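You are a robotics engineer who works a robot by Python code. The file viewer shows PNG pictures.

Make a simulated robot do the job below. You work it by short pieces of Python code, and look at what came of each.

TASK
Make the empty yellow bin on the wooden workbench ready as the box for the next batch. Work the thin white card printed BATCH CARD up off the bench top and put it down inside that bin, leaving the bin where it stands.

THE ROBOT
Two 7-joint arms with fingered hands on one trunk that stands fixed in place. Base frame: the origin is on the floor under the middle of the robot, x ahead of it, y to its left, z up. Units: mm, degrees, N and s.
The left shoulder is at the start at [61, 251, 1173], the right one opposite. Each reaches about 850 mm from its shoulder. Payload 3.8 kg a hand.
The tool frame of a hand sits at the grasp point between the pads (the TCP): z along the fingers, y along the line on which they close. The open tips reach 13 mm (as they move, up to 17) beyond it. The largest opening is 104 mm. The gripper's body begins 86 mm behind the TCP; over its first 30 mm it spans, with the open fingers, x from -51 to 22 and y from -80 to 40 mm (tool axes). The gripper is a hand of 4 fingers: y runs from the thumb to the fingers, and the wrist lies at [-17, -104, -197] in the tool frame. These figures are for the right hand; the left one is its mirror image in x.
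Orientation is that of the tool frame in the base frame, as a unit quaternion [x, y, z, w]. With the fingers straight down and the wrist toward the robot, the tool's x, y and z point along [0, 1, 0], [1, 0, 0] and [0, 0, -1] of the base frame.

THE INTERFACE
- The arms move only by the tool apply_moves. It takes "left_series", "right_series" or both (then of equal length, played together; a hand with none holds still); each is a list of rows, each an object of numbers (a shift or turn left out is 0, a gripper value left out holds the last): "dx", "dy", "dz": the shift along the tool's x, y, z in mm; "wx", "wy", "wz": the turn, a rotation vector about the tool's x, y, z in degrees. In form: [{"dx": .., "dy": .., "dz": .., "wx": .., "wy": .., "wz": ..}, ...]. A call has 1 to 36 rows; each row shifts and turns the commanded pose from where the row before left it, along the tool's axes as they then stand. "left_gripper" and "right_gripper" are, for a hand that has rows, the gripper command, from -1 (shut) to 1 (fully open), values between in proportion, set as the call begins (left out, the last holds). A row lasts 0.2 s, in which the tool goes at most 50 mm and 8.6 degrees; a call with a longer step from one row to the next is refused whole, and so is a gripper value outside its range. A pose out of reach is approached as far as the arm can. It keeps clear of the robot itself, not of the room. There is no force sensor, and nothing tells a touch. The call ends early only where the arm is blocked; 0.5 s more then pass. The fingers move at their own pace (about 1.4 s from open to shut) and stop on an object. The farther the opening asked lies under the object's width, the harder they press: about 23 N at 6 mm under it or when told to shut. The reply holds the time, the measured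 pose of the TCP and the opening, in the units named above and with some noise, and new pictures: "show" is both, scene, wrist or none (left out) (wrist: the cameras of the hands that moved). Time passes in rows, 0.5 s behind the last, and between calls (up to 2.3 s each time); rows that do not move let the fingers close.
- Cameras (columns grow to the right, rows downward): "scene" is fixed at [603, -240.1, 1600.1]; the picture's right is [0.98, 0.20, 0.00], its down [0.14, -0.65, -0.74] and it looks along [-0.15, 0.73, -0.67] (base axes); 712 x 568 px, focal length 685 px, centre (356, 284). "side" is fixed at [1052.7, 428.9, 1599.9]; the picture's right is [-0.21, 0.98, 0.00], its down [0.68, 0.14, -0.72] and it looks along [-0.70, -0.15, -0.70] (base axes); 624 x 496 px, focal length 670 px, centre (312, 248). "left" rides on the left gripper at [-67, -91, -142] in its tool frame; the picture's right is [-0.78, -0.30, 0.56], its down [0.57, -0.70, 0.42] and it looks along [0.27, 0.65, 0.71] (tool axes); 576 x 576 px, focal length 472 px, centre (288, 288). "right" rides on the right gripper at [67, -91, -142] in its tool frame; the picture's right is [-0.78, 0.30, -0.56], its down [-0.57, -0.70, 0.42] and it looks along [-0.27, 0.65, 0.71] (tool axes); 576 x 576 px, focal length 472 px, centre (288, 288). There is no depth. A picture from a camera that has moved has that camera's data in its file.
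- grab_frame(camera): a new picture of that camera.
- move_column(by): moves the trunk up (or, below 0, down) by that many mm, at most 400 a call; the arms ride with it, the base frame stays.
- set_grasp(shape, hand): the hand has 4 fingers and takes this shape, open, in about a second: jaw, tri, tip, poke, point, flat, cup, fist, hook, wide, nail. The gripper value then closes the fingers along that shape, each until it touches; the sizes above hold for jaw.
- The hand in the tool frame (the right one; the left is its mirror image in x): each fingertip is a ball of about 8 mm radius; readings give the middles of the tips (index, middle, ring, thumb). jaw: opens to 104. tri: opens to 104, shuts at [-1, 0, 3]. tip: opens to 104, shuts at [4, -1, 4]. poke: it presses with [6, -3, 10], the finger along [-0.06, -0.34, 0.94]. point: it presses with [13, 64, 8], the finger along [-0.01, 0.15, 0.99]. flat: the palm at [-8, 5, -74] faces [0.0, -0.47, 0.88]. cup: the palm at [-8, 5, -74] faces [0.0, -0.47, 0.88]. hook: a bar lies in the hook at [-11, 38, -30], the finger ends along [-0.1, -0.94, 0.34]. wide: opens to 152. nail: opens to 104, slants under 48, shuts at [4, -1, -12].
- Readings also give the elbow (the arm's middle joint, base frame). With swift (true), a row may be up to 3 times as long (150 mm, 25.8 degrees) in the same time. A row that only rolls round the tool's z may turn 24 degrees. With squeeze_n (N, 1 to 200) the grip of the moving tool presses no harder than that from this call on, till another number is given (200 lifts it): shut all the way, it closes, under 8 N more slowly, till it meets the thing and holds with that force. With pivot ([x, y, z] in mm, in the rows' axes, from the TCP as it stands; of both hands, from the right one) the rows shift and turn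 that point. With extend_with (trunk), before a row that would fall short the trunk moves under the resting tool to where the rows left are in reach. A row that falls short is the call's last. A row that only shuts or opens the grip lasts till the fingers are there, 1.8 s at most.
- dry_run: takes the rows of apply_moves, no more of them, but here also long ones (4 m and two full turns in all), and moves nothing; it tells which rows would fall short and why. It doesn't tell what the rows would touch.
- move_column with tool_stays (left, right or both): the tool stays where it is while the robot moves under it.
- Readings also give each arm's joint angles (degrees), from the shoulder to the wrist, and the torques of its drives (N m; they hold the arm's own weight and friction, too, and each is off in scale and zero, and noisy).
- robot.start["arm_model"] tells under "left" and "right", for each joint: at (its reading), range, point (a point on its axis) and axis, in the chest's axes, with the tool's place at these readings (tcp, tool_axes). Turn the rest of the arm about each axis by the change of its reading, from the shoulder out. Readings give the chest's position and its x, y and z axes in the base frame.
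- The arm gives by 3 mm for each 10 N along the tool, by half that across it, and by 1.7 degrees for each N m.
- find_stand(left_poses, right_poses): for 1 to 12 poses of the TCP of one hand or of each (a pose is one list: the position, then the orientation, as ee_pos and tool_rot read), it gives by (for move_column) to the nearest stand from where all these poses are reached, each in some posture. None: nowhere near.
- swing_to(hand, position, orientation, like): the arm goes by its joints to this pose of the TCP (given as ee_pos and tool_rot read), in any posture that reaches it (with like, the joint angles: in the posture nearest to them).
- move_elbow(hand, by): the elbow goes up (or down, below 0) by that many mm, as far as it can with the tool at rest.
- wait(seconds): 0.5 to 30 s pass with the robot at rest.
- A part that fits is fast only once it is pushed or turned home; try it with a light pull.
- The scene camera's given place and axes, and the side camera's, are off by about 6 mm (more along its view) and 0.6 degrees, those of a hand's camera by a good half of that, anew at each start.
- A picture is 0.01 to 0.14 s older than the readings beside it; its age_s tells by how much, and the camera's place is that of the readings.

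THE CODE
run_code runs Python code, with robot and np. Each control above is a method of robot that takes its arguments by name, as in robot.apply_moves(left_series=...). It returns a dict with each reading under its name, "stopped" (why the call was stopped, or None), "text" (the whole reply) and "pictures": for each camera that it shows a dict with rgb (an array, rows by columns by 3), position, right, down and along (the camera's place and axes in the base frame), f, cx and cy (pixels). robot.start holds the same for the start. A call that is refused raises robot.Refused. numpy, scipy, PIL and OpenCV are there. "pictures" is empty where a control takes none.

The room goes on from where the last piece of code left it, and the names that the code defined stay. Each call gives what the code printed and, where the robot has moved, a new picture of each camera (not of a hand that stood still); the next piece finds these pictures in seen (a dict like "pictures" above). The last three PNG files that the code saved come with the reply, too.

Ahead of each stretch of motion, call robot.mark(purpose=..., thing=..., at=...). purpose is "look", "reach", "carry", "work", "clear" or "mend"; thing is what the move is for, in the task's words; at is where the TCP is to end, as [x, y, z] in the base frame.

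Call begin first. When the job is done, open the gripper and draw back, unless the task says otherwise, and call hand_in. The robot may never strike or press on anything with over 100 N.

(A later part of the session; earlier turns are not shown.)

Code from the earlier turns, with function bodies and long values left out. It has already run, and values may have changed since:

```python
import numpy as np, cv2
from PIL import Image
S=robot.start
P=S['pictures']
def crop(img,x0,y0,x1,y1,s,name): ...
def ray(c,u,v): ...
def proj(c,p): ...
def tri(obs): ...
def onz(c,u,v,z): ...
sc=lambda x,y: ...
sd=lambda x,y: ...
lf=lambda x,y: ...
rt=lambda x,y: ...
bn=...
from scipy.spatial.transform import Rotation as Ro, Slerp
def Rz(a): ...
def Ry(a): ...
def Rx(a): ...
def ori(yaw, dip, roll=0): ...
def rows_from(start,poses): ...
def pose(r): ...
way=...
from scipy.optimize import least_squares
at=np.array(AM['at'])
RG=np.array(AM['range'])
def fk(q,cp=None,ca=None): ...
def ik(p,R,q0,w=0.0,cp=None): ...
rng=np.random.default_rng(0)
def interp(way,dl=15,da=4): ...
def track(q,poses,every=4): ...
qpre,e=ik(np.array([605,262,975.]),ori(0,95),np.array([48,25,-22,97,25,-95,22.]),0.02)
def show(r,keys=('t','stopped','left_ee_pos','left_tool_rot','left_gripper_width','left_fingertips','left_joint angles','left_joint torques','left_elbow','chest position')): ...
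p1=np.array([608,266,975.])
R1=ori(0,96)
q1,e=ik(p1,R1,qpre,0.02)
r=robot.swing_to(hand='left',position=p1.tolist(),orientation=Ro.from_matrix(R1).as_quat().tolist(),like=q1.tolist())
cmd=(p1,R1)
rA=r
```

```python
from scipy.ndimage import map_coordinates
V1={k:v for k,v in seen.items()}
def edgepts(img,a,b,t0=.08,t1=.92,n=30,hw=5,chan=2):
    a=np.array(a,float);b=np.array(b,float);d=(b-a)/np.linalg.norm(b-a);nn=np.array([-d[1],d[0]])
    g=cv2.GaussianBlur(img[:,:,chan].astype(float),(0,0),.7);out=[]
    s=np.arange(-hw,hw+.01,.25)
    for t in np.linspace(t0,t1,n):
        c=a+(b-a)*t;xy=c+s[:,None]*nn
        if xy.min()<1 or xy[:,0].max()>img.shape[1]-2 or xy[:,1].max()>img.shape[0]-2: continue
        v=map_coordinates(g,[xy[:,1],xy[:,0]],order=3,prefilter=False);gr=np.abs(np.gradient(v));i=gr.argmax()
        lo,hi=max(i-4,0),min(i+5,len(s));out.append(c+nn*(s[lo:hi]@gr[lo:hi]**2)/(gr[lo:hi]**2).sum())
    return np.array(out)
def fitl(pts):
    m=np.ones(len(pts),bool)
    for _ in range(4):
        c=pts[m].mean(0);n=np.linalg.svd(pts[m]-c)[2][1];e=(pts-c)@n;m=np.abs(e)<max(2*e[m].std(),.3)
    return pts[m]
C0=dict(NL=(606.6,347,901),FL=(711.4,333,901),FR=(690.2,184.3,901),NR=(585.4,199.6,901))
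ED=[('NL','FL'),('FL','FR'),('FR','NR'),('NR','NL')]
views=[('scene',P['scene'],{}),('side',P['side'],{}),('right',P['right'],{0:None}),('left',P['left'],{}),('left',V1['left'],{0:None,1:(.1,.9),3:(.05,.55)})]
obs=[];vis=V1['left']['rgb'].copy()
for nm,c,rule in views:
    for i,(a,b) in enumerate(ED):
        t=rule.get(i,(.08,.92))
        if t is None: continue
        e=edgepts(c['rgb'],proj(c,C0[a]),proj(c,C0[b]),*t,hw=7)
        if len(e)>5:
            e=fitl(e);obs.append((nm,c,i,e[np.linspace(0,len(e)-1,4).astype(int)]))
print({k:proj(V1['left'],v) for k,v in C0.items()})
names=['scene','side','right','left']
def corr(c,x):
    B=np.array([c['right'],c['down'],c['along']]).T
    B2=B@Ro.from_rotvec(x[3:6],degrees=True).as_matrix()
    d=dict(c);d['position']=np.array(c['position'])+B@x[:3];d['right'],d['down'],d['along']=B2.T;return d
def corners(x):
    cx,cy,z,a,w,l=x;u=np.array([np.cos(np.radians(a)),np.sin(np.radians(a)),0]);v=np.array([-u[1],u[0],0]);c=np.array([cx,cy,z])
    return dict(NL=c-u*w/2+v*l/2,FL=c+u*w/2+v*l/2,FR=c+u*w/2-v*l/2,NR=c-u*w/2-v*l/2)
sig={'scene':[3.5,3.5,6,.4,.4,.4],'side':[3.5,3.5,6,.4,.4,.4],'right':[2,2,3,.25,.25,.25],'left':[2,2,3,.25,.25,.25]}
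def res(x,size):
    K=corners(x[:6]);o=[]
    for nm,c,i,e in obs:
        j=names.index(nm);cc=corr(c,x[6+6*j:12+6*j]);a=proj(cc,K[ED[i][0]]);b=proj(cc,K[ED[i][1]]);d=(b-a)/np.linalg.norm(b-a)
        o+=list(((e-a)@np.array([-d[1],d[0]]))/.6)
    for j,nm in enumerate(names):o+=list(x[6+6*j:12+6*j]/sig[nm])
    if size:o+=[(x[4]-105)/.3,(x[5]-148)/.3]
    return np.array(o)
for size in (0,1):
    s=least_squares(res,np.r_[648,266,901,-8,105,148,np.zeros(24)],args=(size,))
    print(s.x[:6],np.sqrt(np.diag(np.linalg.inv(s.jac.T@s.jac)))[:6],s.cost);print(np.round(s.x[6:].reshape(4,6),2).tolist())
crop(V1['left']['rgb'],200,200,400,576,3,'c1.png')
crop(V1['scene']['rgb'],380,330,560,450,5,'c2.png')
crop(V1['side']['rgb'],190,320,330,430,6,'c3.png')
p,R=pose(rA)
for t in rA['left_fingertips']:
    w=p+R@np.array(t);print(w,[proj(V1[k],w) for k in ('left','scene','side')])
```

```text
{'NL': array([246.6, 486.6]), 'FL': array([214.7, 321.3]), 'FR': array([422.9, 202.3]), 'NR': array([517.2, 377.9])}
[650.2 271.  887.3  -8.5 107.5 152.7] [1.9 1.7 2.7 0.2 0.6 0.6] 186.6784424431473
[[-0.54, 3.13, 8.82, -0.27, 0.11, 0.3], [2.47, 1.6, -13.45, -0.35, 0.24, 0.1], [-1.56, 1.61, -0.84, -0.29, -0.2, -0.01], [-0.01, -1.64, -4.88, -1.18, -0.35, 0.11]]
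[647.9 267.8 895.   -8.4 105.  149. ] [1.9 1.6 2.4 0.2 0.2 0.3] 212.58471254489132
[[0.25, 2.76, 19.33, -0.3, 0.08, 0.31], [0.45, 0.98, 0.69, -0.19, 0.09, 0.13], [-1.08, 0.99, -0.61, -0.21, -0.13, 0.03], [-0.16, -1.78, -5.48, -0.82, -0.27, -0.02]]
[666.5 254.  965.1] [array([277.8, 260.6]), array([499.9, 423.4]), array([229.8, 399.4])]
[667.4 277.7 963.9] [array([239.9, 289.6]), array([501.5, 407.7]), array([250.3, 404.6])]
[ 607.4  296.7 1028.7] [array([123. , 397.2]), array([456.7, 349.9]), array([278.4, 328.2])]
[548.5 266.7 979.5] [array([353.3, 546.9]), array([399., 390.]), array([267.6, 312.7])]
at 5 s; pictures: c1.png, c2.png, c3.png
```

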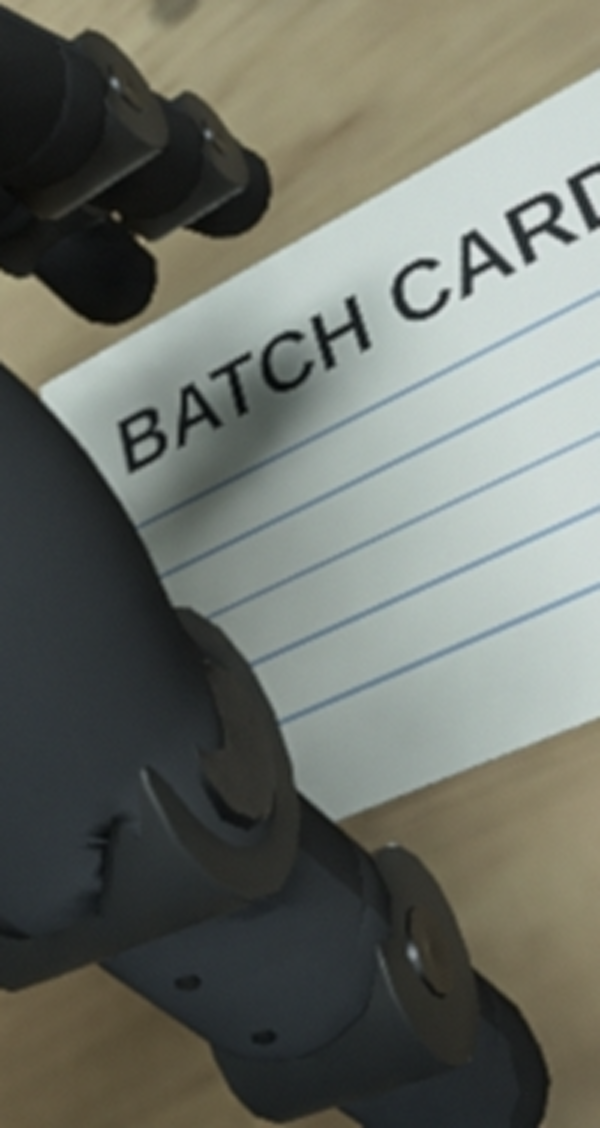

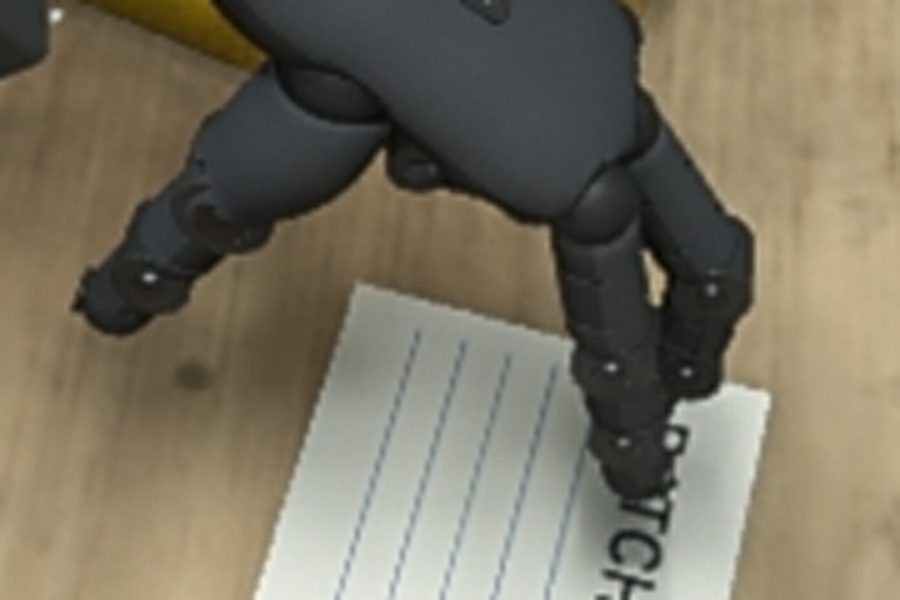

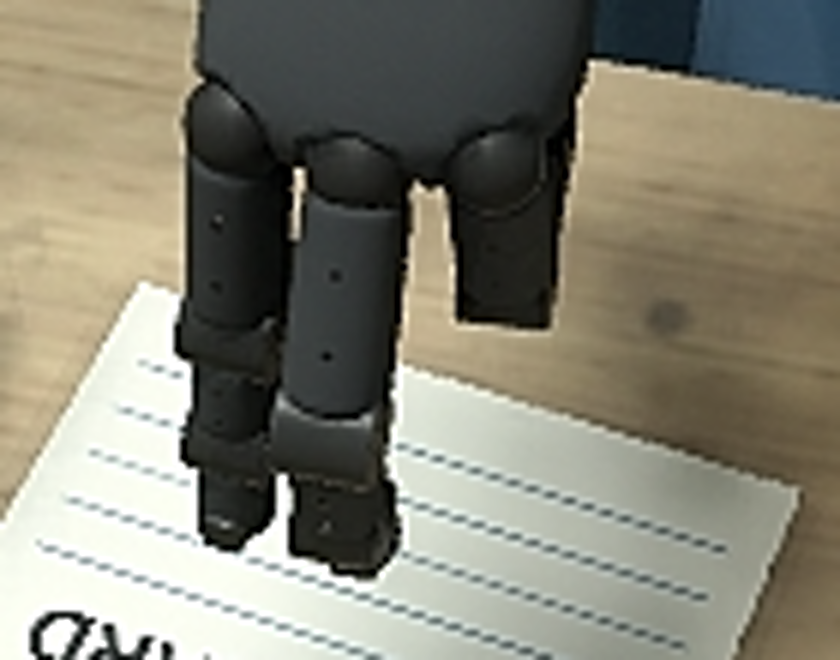

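```python
G=[('scene',P['scene'],dict(NL=sc(394,529),FL=sc(643,596),FR=sc(579,906),NR=sc(301,819)),{}),
   ('side',P['side'],dict(NL=sd(521,367),FL=sd(427,596),FR=sd(69,470),NR=sd(192,261)),{}),
   ('right',P['right'],dict(NL=rt(0,480),FL=rt(3,73),FR=rt(313,346),NR=rt(71,532)),{0:None}),
   ('left',P['left'],dict(NL=lf(521,410),FL=lf(446,257),FR=lf(741,71),NR=lf(854,216)),{}),
   ('left',V1['left'],dict(NL=(312,474),FL=(213,328),FR=(423,211),NR=(519.5,391)),{0:None,1:(.2,.95)})]
obs=[]
for nm,c,K,rule in G:
    for i,(a,b) in enumerate(ED):
        t=rule.get(i,(.08,.92))
        if t is None: continue
        e=edgepts(c['rgb'],K[a],K[b],*t,hw=3)
        if len(e)>5:
            e=fitl(e);obs.append((nm,c,i,e[np.linspace(0,len(e)-1,4).astype(int)]))
p,R=pose(rA);T=[p+R@np.array(t) for t in rA['left_fingertips']]
tipobs=[('left',V1['left'],T[0],(274.5,263.5),1.5),('left',V1['left'],T[1],(236.5,292),1.5),
        ('scene',V1['scene'],T[0],(380+632/5-.4,330+462/5-.4),1.2),('scene',V1['scene'],T[3],(380+116/5-.4,330+300/5-.4),1.2),
        ('side',V1['side'],T[0],(190+232/6-.4,320+512/6-.4),1.2),('side',V1['side'],T[1],(190+355/6-.4,320+540/6-.4),1.2)]
def res2(x,size,tips):
    o=list(res(x,size))
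    if tips:
        for nm,c,w,uv,sg in tipobs:
            j=names.index(nm);o+=list((proj(corr(c,x[6+6*j:12+6*j]),w)-uv)/sg)
    return np.array(o)
for size,tips in ((0,0),(1,0),(0,1),(1,1)):
    s=least_squares(res2,np.r_[648,266,901,-8,105,148,np.zeros(24)],args=(size,tips),loss='soft_l1')
    print(s.x[:6],np.sqrt(np.diag(np.linalg.inv(s.jac.T@s.jac)))[:6],s.cost);print(np.round(s.x[6:].reshape(4,6),2).tolist())
print(s.fun)
```

```text
[642.5 268.  904.7  -7.9 105.5 148.6] [2.2 2.1 2.8 0.2 0.6 0.6] 6.75019005403866
[[-0.67, -0.29, 16.29, -0.07, -0.24, 0.04], [0.99, -1.58, -1.77, 0.37, 0.02, -0.27], [-1.0, -0.03, -0.73, -0.01, -0.14, -0.06], [0.87, -2.63, -0.04, -0.5, -0.28, 0.08]]
[642.  267.6 906.1  -7.9 105.1 148.1] [2.1 2.1 2.4 0.2 0.3 0.3] 7.194113320271203
[[-0.76, -0.2, 18.24, -0.05, -0.23, 0.04], [0.84, -1.86, 0.33, 0.4, -0.0, -0.25], [-1.06, -0.24, -0.32, 0.0, -0.14, -0.06], [0.86, -2.49, -0.29, -0.43, -0.28, 0.07]]
[642.8 266.7 903.3  -7.9 105.5 148.6] [0.6 0.6 1.  0.2 0.5 0.5] 9.164906781066659
[[-0.31, 1.04, 16.1, -0.1, -0.25, 0.08], [1.06, -1.8, -0.81, 0.29, -0.06, -0.21], [-0.74, 0.47, 0.02, -0.07, -0.1, -0.11], [2.45, -3.16, 0.79, -0.51, -0.27, 0.09]]
[642.8 266.6 903.8  -7.9 105.1 148.1] [0.6 0.6 0.9 0.2 0.3 0.3] 9.84466915290093
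[[-0.31, 1.25, 18.69, -0.11, -0.22, 0.07], [0.92, -1.55, 1.41, 0.29, -0.06, -0.2], [-0.97, 0.1, 0.9, -0.06, -0.12, -0.11], [2.38, -2.97, 1.46, -0.46, -0.26, 0.09]]
[-0.4 -0.1  0.1  0.1 -0.2 -0.  -0.1 -0.3 -0.1 -0.1 -0.1 -0.3 -0.1  0.1  0.1 -0.1 -0.2 -0.4  0.1  0.2  0.  -0.2  0.2  0.3 -0.1  0.1  0.2 -0.  -0.1 -0.1  0.
  0.1 -0.3 -0.3 -0.1  0.1  0.1  0.1  0.1 -0.3 -0.1 -0.1 -0.1 -0.2  0.  -0.2 -0.2 -0.2 -0.2 -0.5 -0.2 -0.1 -0.2 -0.2 -0.4 -0.4 -0.2 -0.2 -0.1 -0.3 -0.1 -0.
  0.2  0.3  0.5  0.1  0.  -0.1  0.3  0.1 -0.  -0.3 -0.1  0.4  3.1 -0.3 -0.5  0.2  0.3 -0.4  0.2  0.7 -0.2 -0.5 -0.5  0.   0.3 -0.2 -0.5 -0.4  1.2 -1.5  0.5
 -1.8 -1.   0.4  0.4  0.4  0.  -0.2  0.1  0.2  0.5  1.9  0.2  0.4  0.6 -0.5  0.6 -0. ]
at 5 s; pictures: none, as the robot has not moved
```

```python
XC=s.x.copy()
def cc(nm,c): j=names.index(nm);return corr(c,XC[6+6*j:12+6*j])
Q={k:cc(k,P[k]) for k in names};Z=903.3
print(corners(XC[:6]))
print('edge scene',[onz(Q['scene'],*sc(*p),Z) for p in [(193,350),(130,610),(78,822),(16,1070)]])
print('edge side',[onz(Q['side'],*sd(*p),Z) for p in [(0,80),(370,141),(720,203),(1155,274)]])
print('edge left',[onz(Q['left'],*lf(*p),Z) for p in [(452,705),(1036,315),(145,905)]])
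print('edge right',[onz(Q['right'],*rt(*p),Z) for p in [(0,835),(600,1195)]])
for k,v in bn.items():
    o=[(Q['scene'],v[0]),(Q['side'],v[1])]+([(Q['left'],v[2])] if v[2] else [])
    print(k,tri(o))
way=[((605,266,920),ori(0,96)),((475,266,920),ori(0,96)),((465,266,920),ori(-2,60)),((468,268,906),ori(-6,30)),((478,272,903),ori(-8,0)),((478,272,980),ori(-8,10)),((530,370,1060),ori(35,35)),((575,470,1050),ori(70.5,50)),((575,470,972),ori(70.5,50))]
r=robot.dry_run(left_series=rows_from(cmd,way));print(r['text'])
# bird's-eye view at rim height
def bird(c,z,x0,x1,y0,y1,k=3):
    ys,xs=np.meshgrid(np.arange(y1,y0,-1/k),np.arange(x1,x0,-1/k))
    q=np.stack([xs,ys,np.full_like(xs,z)],-1)-c['position'];d=q@c['along']
    u=c['cx']+c['f']*(q@c['right'])/d;v=c['cy']+c['f']*(q@c['down'])/d
    return cv2.remap(c['rgb'],u.astype('f4'),v.astype('f4'),cv2.INTER_CUBIC)
Image.fromarray(np.hstack([bird(Q[k],961.,440,720,360,620,2) for k in ('scene','side','left')])).save('c1.png')
```

```text
{'NL': array([600.9, 347.2, 903.8]), 'FL': array([705. , 332.8, 903.8]), 'FR': array([684.6, 186.1, 903.8]), 'NR': array([580.5, 200.5, 903.8])}
edge scene [array([498.5, 435.2, 903.3]), array([499.4, 283.1, 903.3]), array([499.7, 182.8, 903.3]), array([499.6,  85.4, 903.3])]
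edge side [array([502.2,  83.6, 903.3]), array([501. , 258.5, 903.3]), array([502.2, 415.5, 903.3]), array([500.5, 599.1, 903.3])]
edge left [array([496.3, 436. , 903.3]), array([496.9, 184.2, 903.3]), array([498.1, 596.9, 903.3])]
edge right [array([499.9, 162. , 903.3]), array([494. , -28.5, 903.3])]
NL (array([513.5, 577. , 960.7]), [array([-0.4,  0.7]), array([-0.3, -0.1]), array([-1.3, -0. ])])
FL (array([686.8, 516.4, 959.8]), [array([-0.2, -0.2]), array([-0.2,  0.2])])
FR (array([642. , 389.1, 961. ]), [array([-0.8, -0.9]), array([-0.4,  1.1]), array([ 0.3, -0.3])])
NR (array([468. , 450.3, 960. ]), [array([-0.4,  0.5]), array([-0.9,  0. ]), array([-1.7,  0.4])])
every row is in reach
left fingertips at the last pose, as now bent (base frame): [[602.0, 510.0, 1008.0], [581.0, 519.0, 1008.0], [533.0, 442.0, 1009.0], [560.0, 427.0, 933.0]]
at 5 s; pictures: scene, side, c1.png
```

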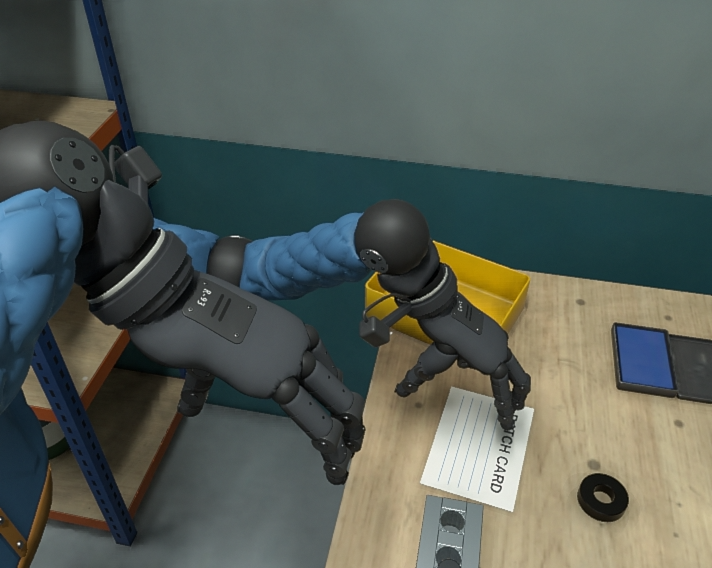

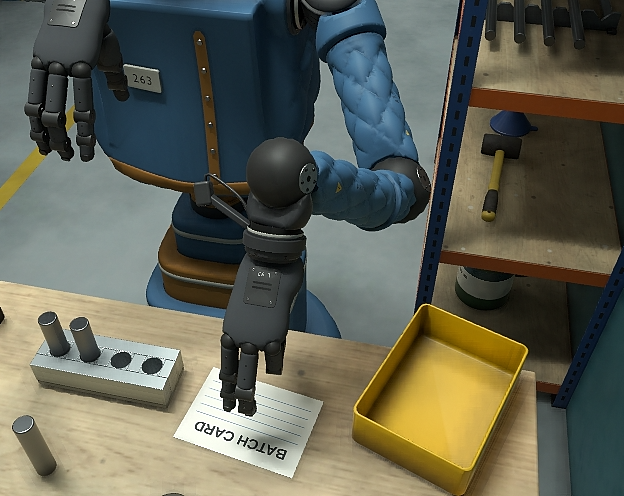

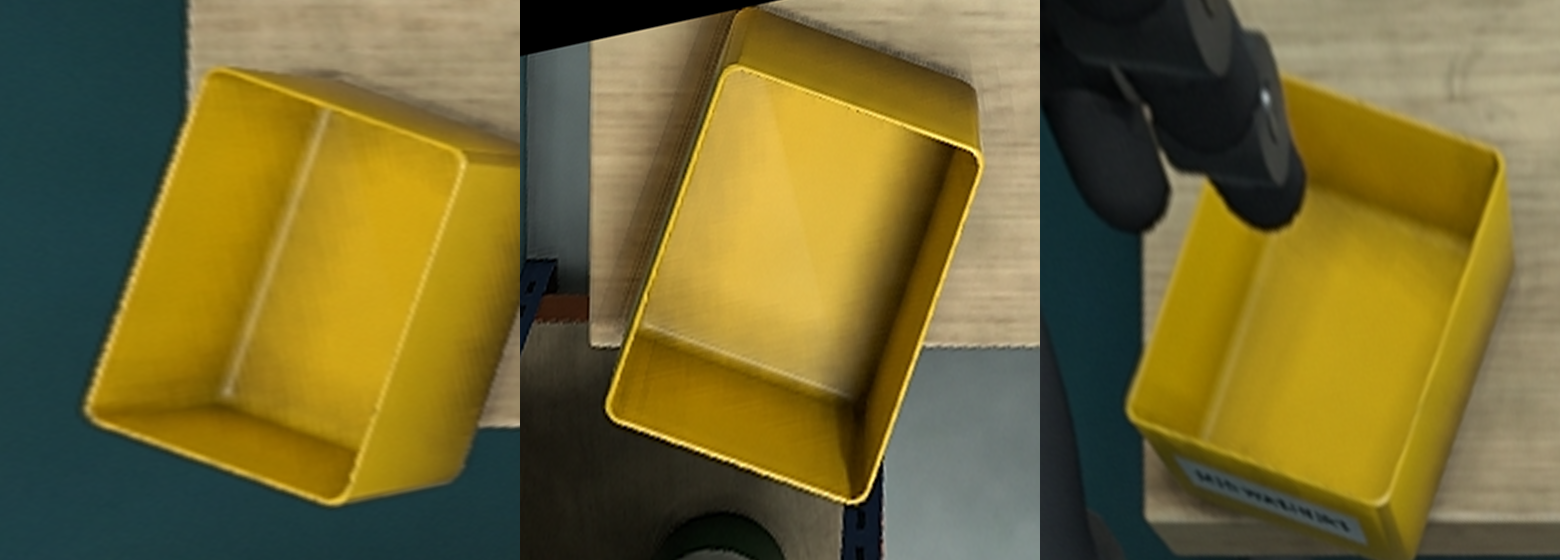

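```python
def go(poses,grip=None,**kw):
    global cmd
    a=dict(left_series=rows_from(cmd,poses),**kw)
    if grip is not None:a['left_gripper']=grip
    r=robot.apply_moves(**a);cmd=(np.array(poses[-1][0],float),poses[-1][1])
    show(r);p,R=pose(r)
    print('cmd',cmd[0],'err',p-cmd[0],np.round(Ro.from_matrix(cmd[1].T@R).as_rotvec(degrees=True),2).tolist())
    print('tips',np.array([p+R@np.array(t) for t in r['left_fingertips']]))
    if 'short' in r['text']: print(r['text'])
    return r
def line(a,b,n):
    w=Ro.from_matrix(a[1].T@b[1]).as_rotvec();o=[]
    for i in range(1,n+1):
        t=.5-.5*np.cos(np.pi*i/n);o.append((np.array(a[0],float)*(1-t)+np.array(b[0],float)*t,a[1]@Ro.from_rotvec(w*t).as_matrix()))
    return o
robot.mark(purpose='reach',thing='batch card',at=[613,267,923])
rB=go(line(cmd,((613,267,928),ori(0,96)),5),grip=0.15)
```

```text
t 6.6
stopped None
left_ee_pos [611.8, 268.1, 927.1]
left_tool_rot [0.706, 0.706, -0.038, -0.036]
left_gripper_width 58.9
left_fingertips [[-10.3, 37.1, 3.9], [10.8, 37.5, 3.5], [30.1, -6.4, -54.1], [-0.3, -38.2, 2.9]]
left_joint angles [51.8, 27.8, -24.4, 94.3, 31.2, -95.8, 23.8]
left_joint torques [20.46, 3.86, 5.45, 3.58, -0.29, 0.74, 0.0]
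left_elbow [287.4, 391.0, 986.5]
chest position [46.7, 1.0, 1172.8]
cmd [613. 267. 928.] err [-1.2  1.1 -0.9] [0.0, -0.16, 0.01]
tips [[648.3 257.8 919.4]
 [648.7 278.9 919.7]
 [611.1 298.4 981.5]
 [573.5 267.8 928.2]]
at 7 s; pictures: scene, left, side
```

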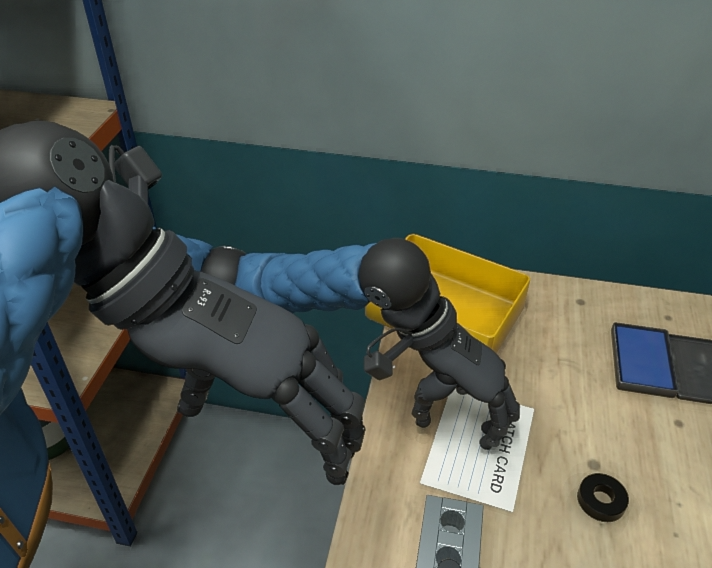

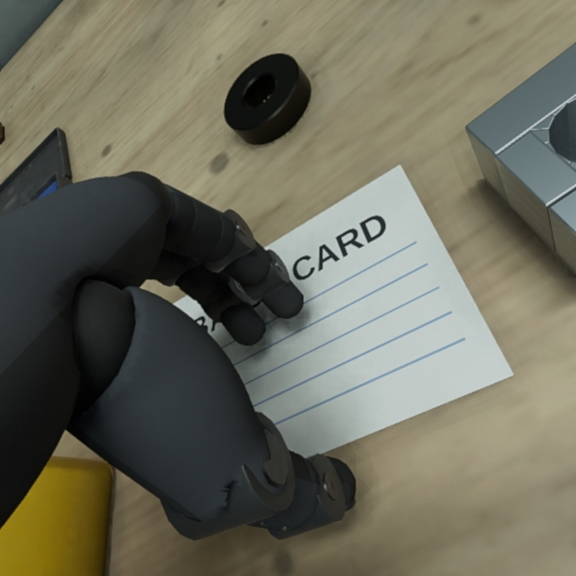

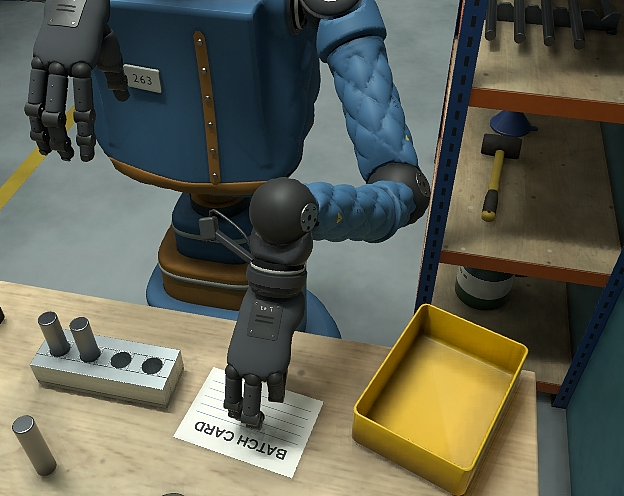

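```python
V2=dict(seen);c=cc('left',V2['left'])
K=corners(XC[:6]);print({k:proj(c,v) for k,v in K.items()})
print(tri([(cc('left',V1['left']),(423,211)),(c,(401,165)),(Q['side'],sd(69,470))]),tri([(cc('left',V1['left']),(519.5,391)),(c,(513.5,375)),(Q['side'],sd(192,261))]))
def jac(q):
    p,R,_=fk(q);J=np.zeros((6,7))
    for i in range(7):
        d=np.array(q,float);d[i]+=.01;a,B,_=fk(d);J[:3,i]=(a-p)/1000/np.radians(.01);J[3:,i]=Ro.from_matrix(B@R.T).as_rotvec()/np.radians(.01)
    return J
print(np.round(jac(rB['left_joint angles'])[:3],2).tolist())
robot.mark(purpose='reach',thing='batch card',at=[613,267,918.5])
rC=go(line(cmd,((613,267,918.5),ori(0,96)),4))
print(np.round(np.array(rC['left_joint torques'])-rB['left_joint torques'],2).tolist())
```

```text
{'NL': array([187.4, 507.7]), 'FL': array([163.3, 309.7]), 'FR': array([399.5, 163.9]), 'NR': array([513.2, 375.1])}
(array([684.2, 186. , 903. ]), [array([ 0.5, -0.6]), array([-0.4,  0.4]), array([0.2, 0. ])]) (array([580.5, 200.9, 903.5]), [array([-0.1,  0.6]), array([-1.1,  0.8]), array([-0.5,  0. ])])
[[0.24, -0.01, 0.1, -0.03, -0.09, 0.19, 0.01], [0.0, 0.56, 0.19, -0.19, -0.2, -0.09, -0.03], [0.55, 0.01, 0.24, 0.26, -0.02, 0.08, 0.01]]
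t 7.7
stopped None
left_ee_pos [613.0, 267.4, 920.0]
left_tool_rot [0.706, 0.706, -0.038, -0.035]
left_gripper_width 59.2
left_fingertips [[-10.2, 37.9, 4.1], [10.8, 37.5, 3.5], [30.1, -6.4, -54.1], [-0.3, -38.2, 2.9]]
left_joint angles [51.0, 27.8, -24.5, 94.0, 30.8, -94.6, 23.7]
left_joint torques [19.5, 4.07, 5.47, 3.44, -0.31, 0.78, -0.05]
left_elbow [286.6, 388.5, 981.8]
chest position [46.7, 0.9, 1172.7]
cmd [613.  267.  918.5] err [0.  0.4 1.5] [-0.08, -0.24, 0.01]
tips [[650.3 257.2 912.1]
 [649.9 278.2 912.6]
 [612.2 297.7 974.3]
 [574.7 267.1 921.1]]
[-0.96, 0.21, 0.02, -0.14, -0.02, 0.04, -0.05]
at 8 s; pictures: scene, left, side
```

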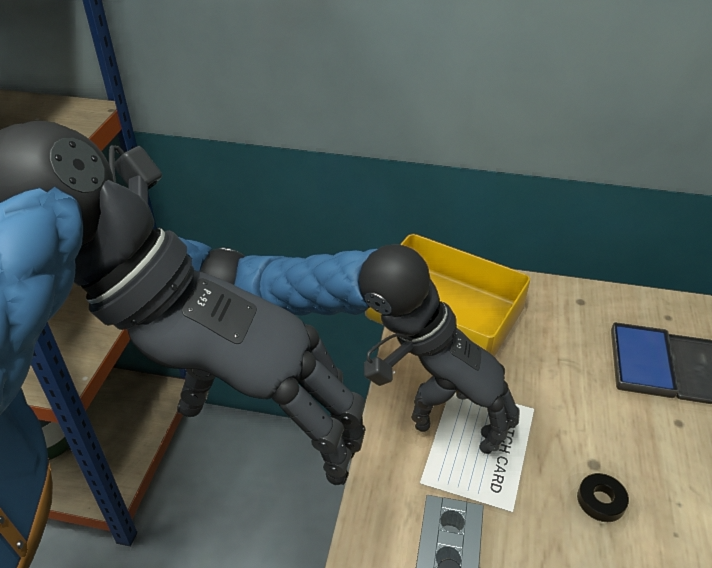

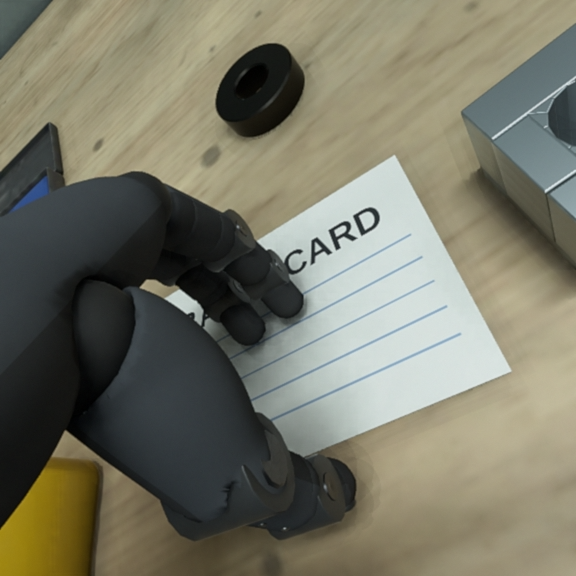

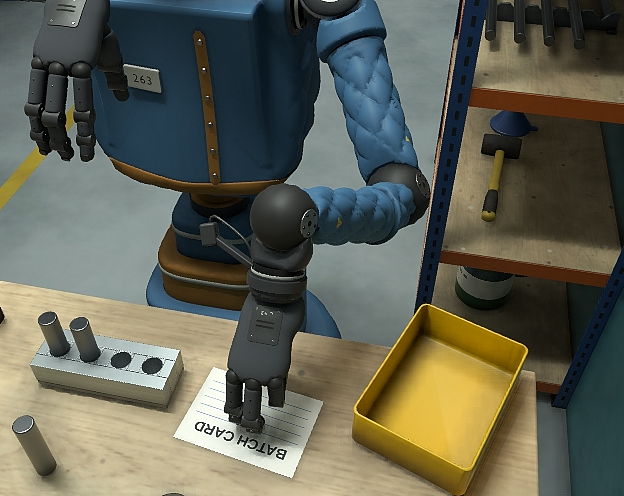

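```python
robot.mark(purpose='work',thing='batch card',at=[487,267,916.5])
Rd=ori(0,96)
rD=go([((613,267,917),Rd)]+line(((613,267,916.5),Rd),((563,267,916.5),Rd),6))
print(np.round(np.array(rD['left_joint torques'])-rB['left_joint torques'],2).tolist())
```

```text
t 9.6
stopped None
left_ee_pos [563.5, 267.8, 919.1]
left_tool_rot [0.707, 0.706, -0.035, -0.031]
left_gripper_width 58.4
left_fingertips [[-10.2, 36.7, 4.5], [10.8, 37.5, 3.5], [30.1, -6.4, -54.1], [-0.3, -38.2, 2.9]]
left_joint angles [43.9, 31.3, -22.0, 107.0, 31.8, -98.6, 27.8]
left_joint torques [14.2, 5.27, 3.79, 2.05, -0.13, -0.53, -0.12]
left_elbow [254.9, 409.2, 966.5]
chest position [46.2, 0.7, 1172.8]
cmd [563.  267.  916.5] err [0.5 0.8 2.6] [-0.65, -0.32, 0.1]
tips [[599.6 257.5 911.3]
 [600.5 278.5 912.1]
 [562.2 298.2 973.4]
 [525.2 267.5 919.8]]
[-6.26, 1.41, -1.66, -1.53, 0.16, -1.27, -0.12]
at 10 s; pictures: scene, left, side
```

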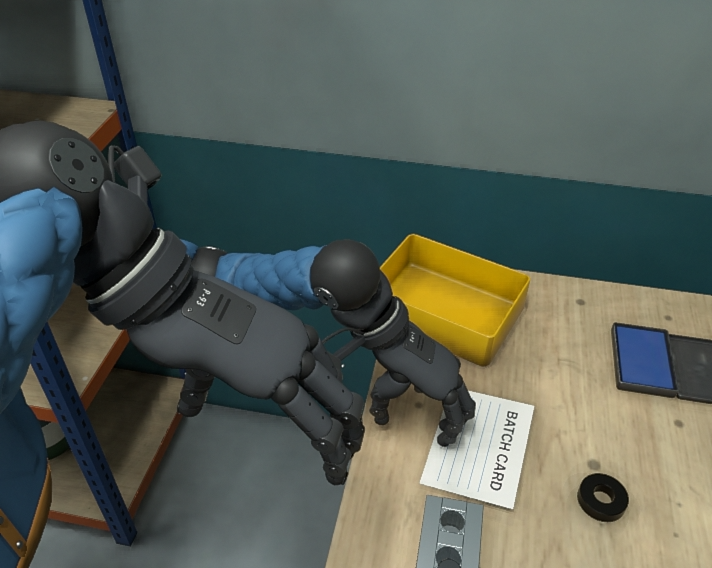

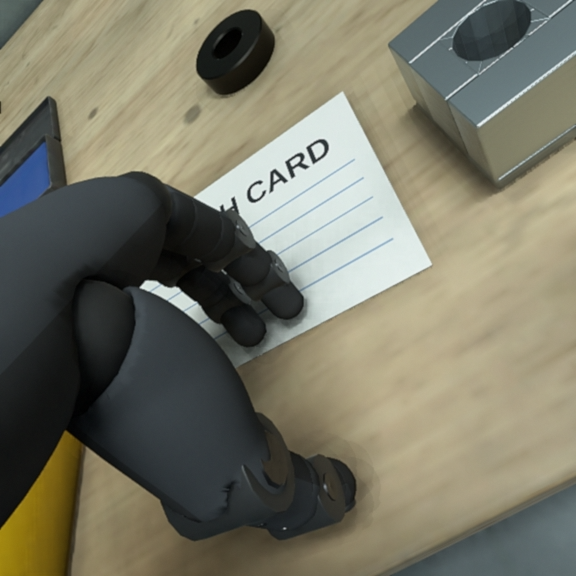

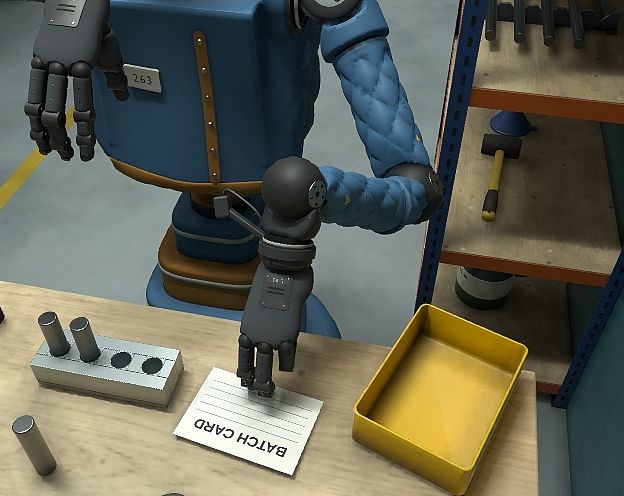

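```python
V3=dict(seen)
def cr(img,x0,y0,x1,y1,s): return cv2.resize(img[y0:y1,x0:x1],None,fx=s,fy=s,interpolation=cv2.INTER_CUBIC)
Image.fromarray(np.hstack([cr(v['side']['rgb'],160,350,335,490,5) for v in (P,V3)])).save('c1.png')
Image.fromarray(np.hstack([cr(v['scene']['rgb'],405,375,550,525,5) for v in (P,V3)])).save('c2.png')
crop(V3['left']['rgb'],120,70,450,390,4,'c3.png')
```

```text
at 10 s; pictures: c1.png, c2.png, c3.png
```

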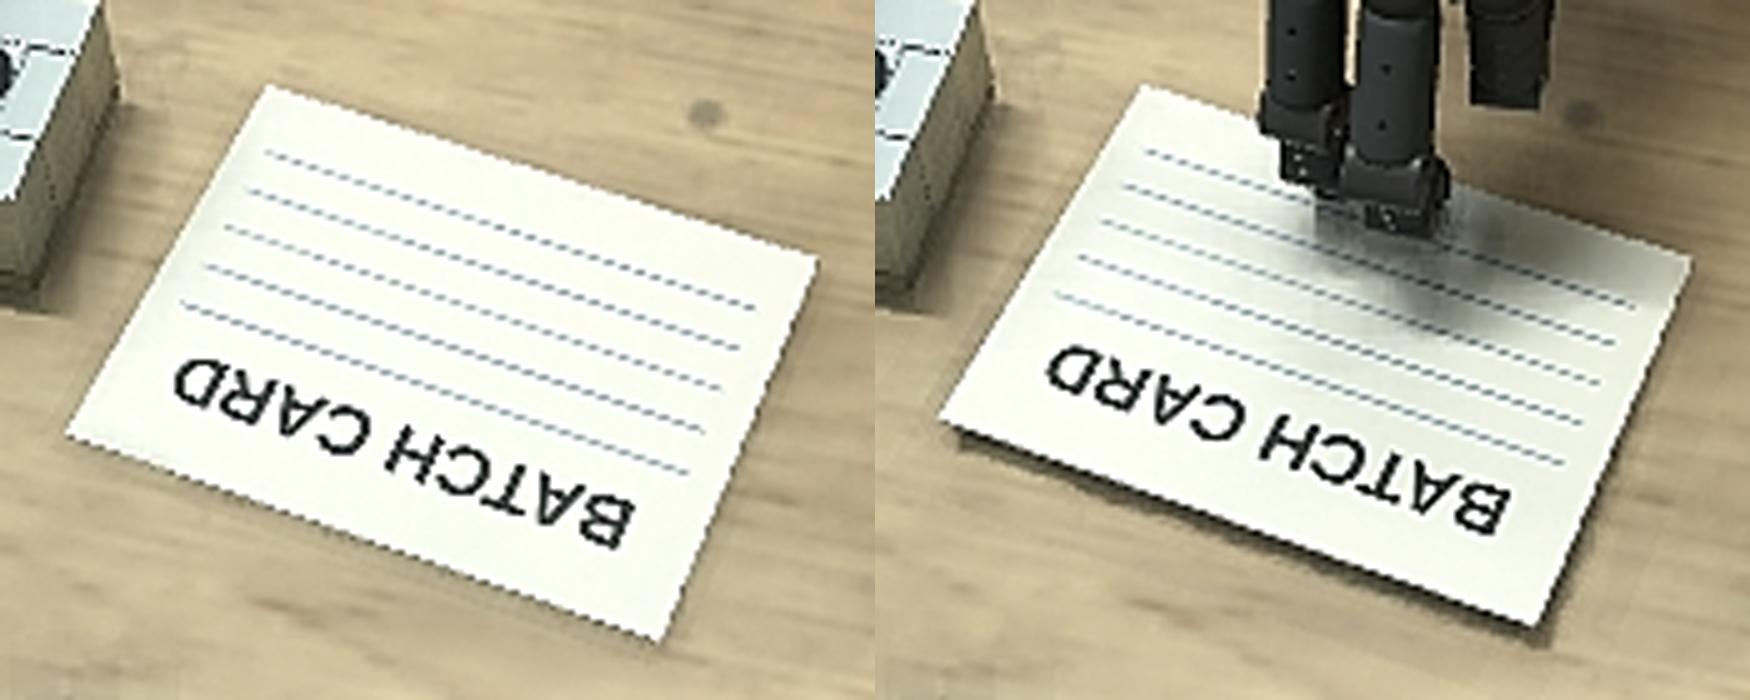

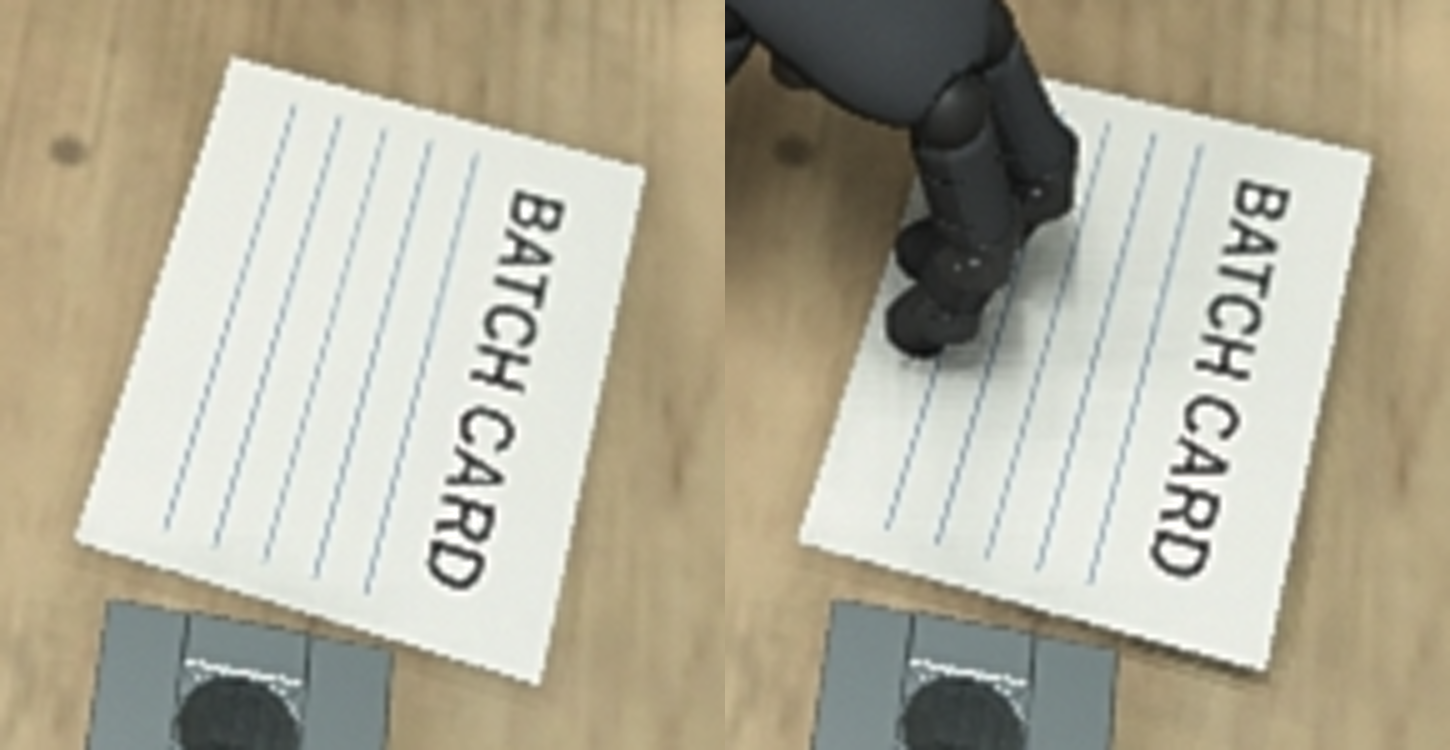

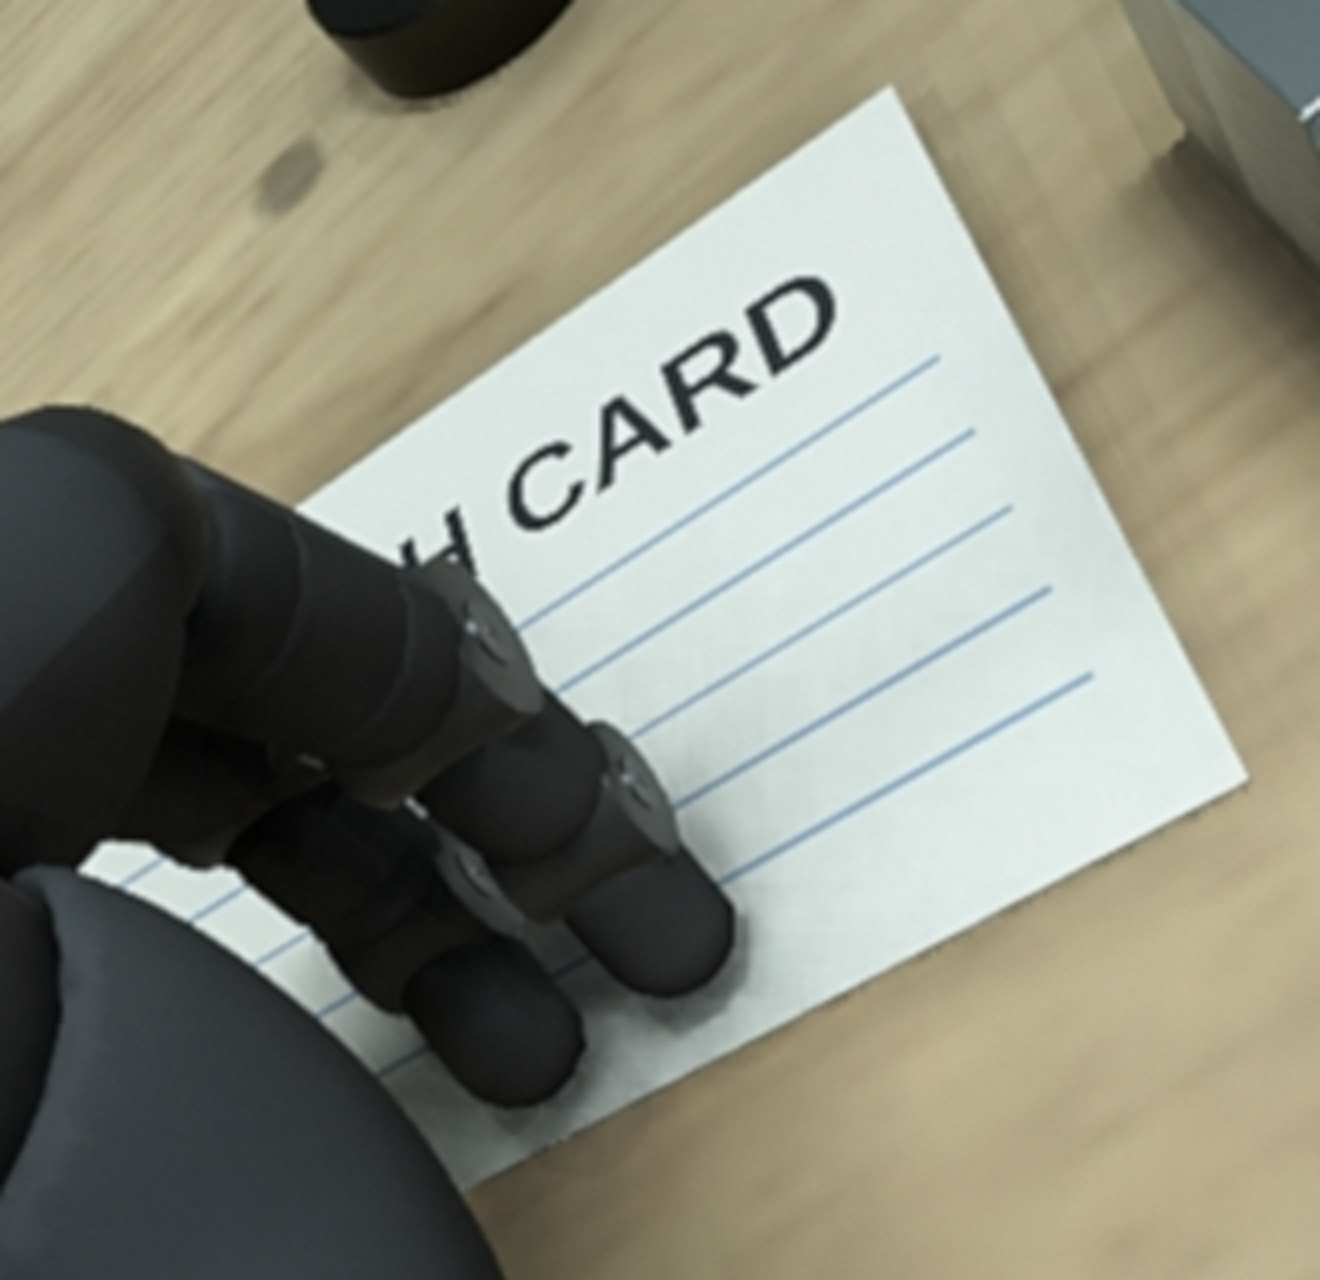

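```python
g=(np.clip(P['scene']['rgb']/255.,0,1)**.55*255).astype('u1')
Image.fromarray(np.hstack([cr(g,295,390,385,495,8),cr((np.clip(V3['scene']['rgb']/255.,0,1)**.55*255).astype('u1'),365,370,485,475,8)])).save('c1.png')
g=(np.clip(V3['left']['rgb']/255.,0,1)**.5*255).astype('u1')
Image.fromarray(np.hstack([cr(g,190,220,330,370,6),cr(g,240,400,380,550,6)])).save('c2.png')
sd5=lambda x,y:(160+(x-875+.5)/5-.5,350+(y+.5)/5-.5)
sc5=lambda x,y:(405+(x-725+.5)/5-.5,375+(y+.5)/5-.5)
l4=lambda x,y:(120+(x+.5)/4-.5,70+(y+.5)/4-.5)
c=cc('left',V3['left'])
print('FR',tri([(Q['side'],sd5(937,418)),(Q['scene'],sc5(1268,674)),(c,l4(892,84))]))
print('NR',tri([(Q['side'],sd5(1144,85)),(Q['scene'],sc5(799,541)),(c,l4(1249,778))]))
print('FL',tri([(Q['side'],sd5(1538,626)),(Q['scene'],sc5(1372,155))]))
for r in (S,rA,rB,rC,rD): print(r['left_joint torques'])
p,R=pose(rD);ct=p+R@np.array([0,37,4.])-[0,0,8]
J=jac(rD['left_joint angles']);Jc=J[:3]+np.cross(J[3:].T,(ct-p)/1000).T;print(np.round(Jc,3).tolist())
```

```text
FR (array([684.1, 185.8, 908.6]), [array([-0. ,  0.4]), array([-0.6, -0.1]), array([-0.2, -0.8])])
NR (array([579.9, 200.8, 902.5]), [array([-0.1,  0.2]), array([-0.8,  0.2]), array([-2. , -0.8])])
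FL (array([704.2, 333.2, 908.5]), [array([-0.2,  0.2]), array([-0.2, -0.2])])
[0.91, 8.14, 4.86, -3.37, -0.45, 0.82, -0.02]
[20.03, 4.5, 5.6, 3.11, -0.27, 0.67, 0.04]
[20.46, 3.86, 5.45, 3.58, -0.29, 0.74, 0.0]
[19.5, 4.07, 5.47, 3.44, -0.31, 0.78, -0.05]
[14.2, 5.27, 3.79, 2.05, -0.13, -0.53, -0.12]
[[0.266, -0.01, 0.128, -0.039, -0.112, 0.191, 0.014], [0.0, 0.538, 0.224, -0.209, -0.219, -0.117, -0.012], [0.536, 0.012, 0.27, 0.272, -0.044, 0.116, 0.009]]
at 10 s; pictures: c1.png, c2.png
```

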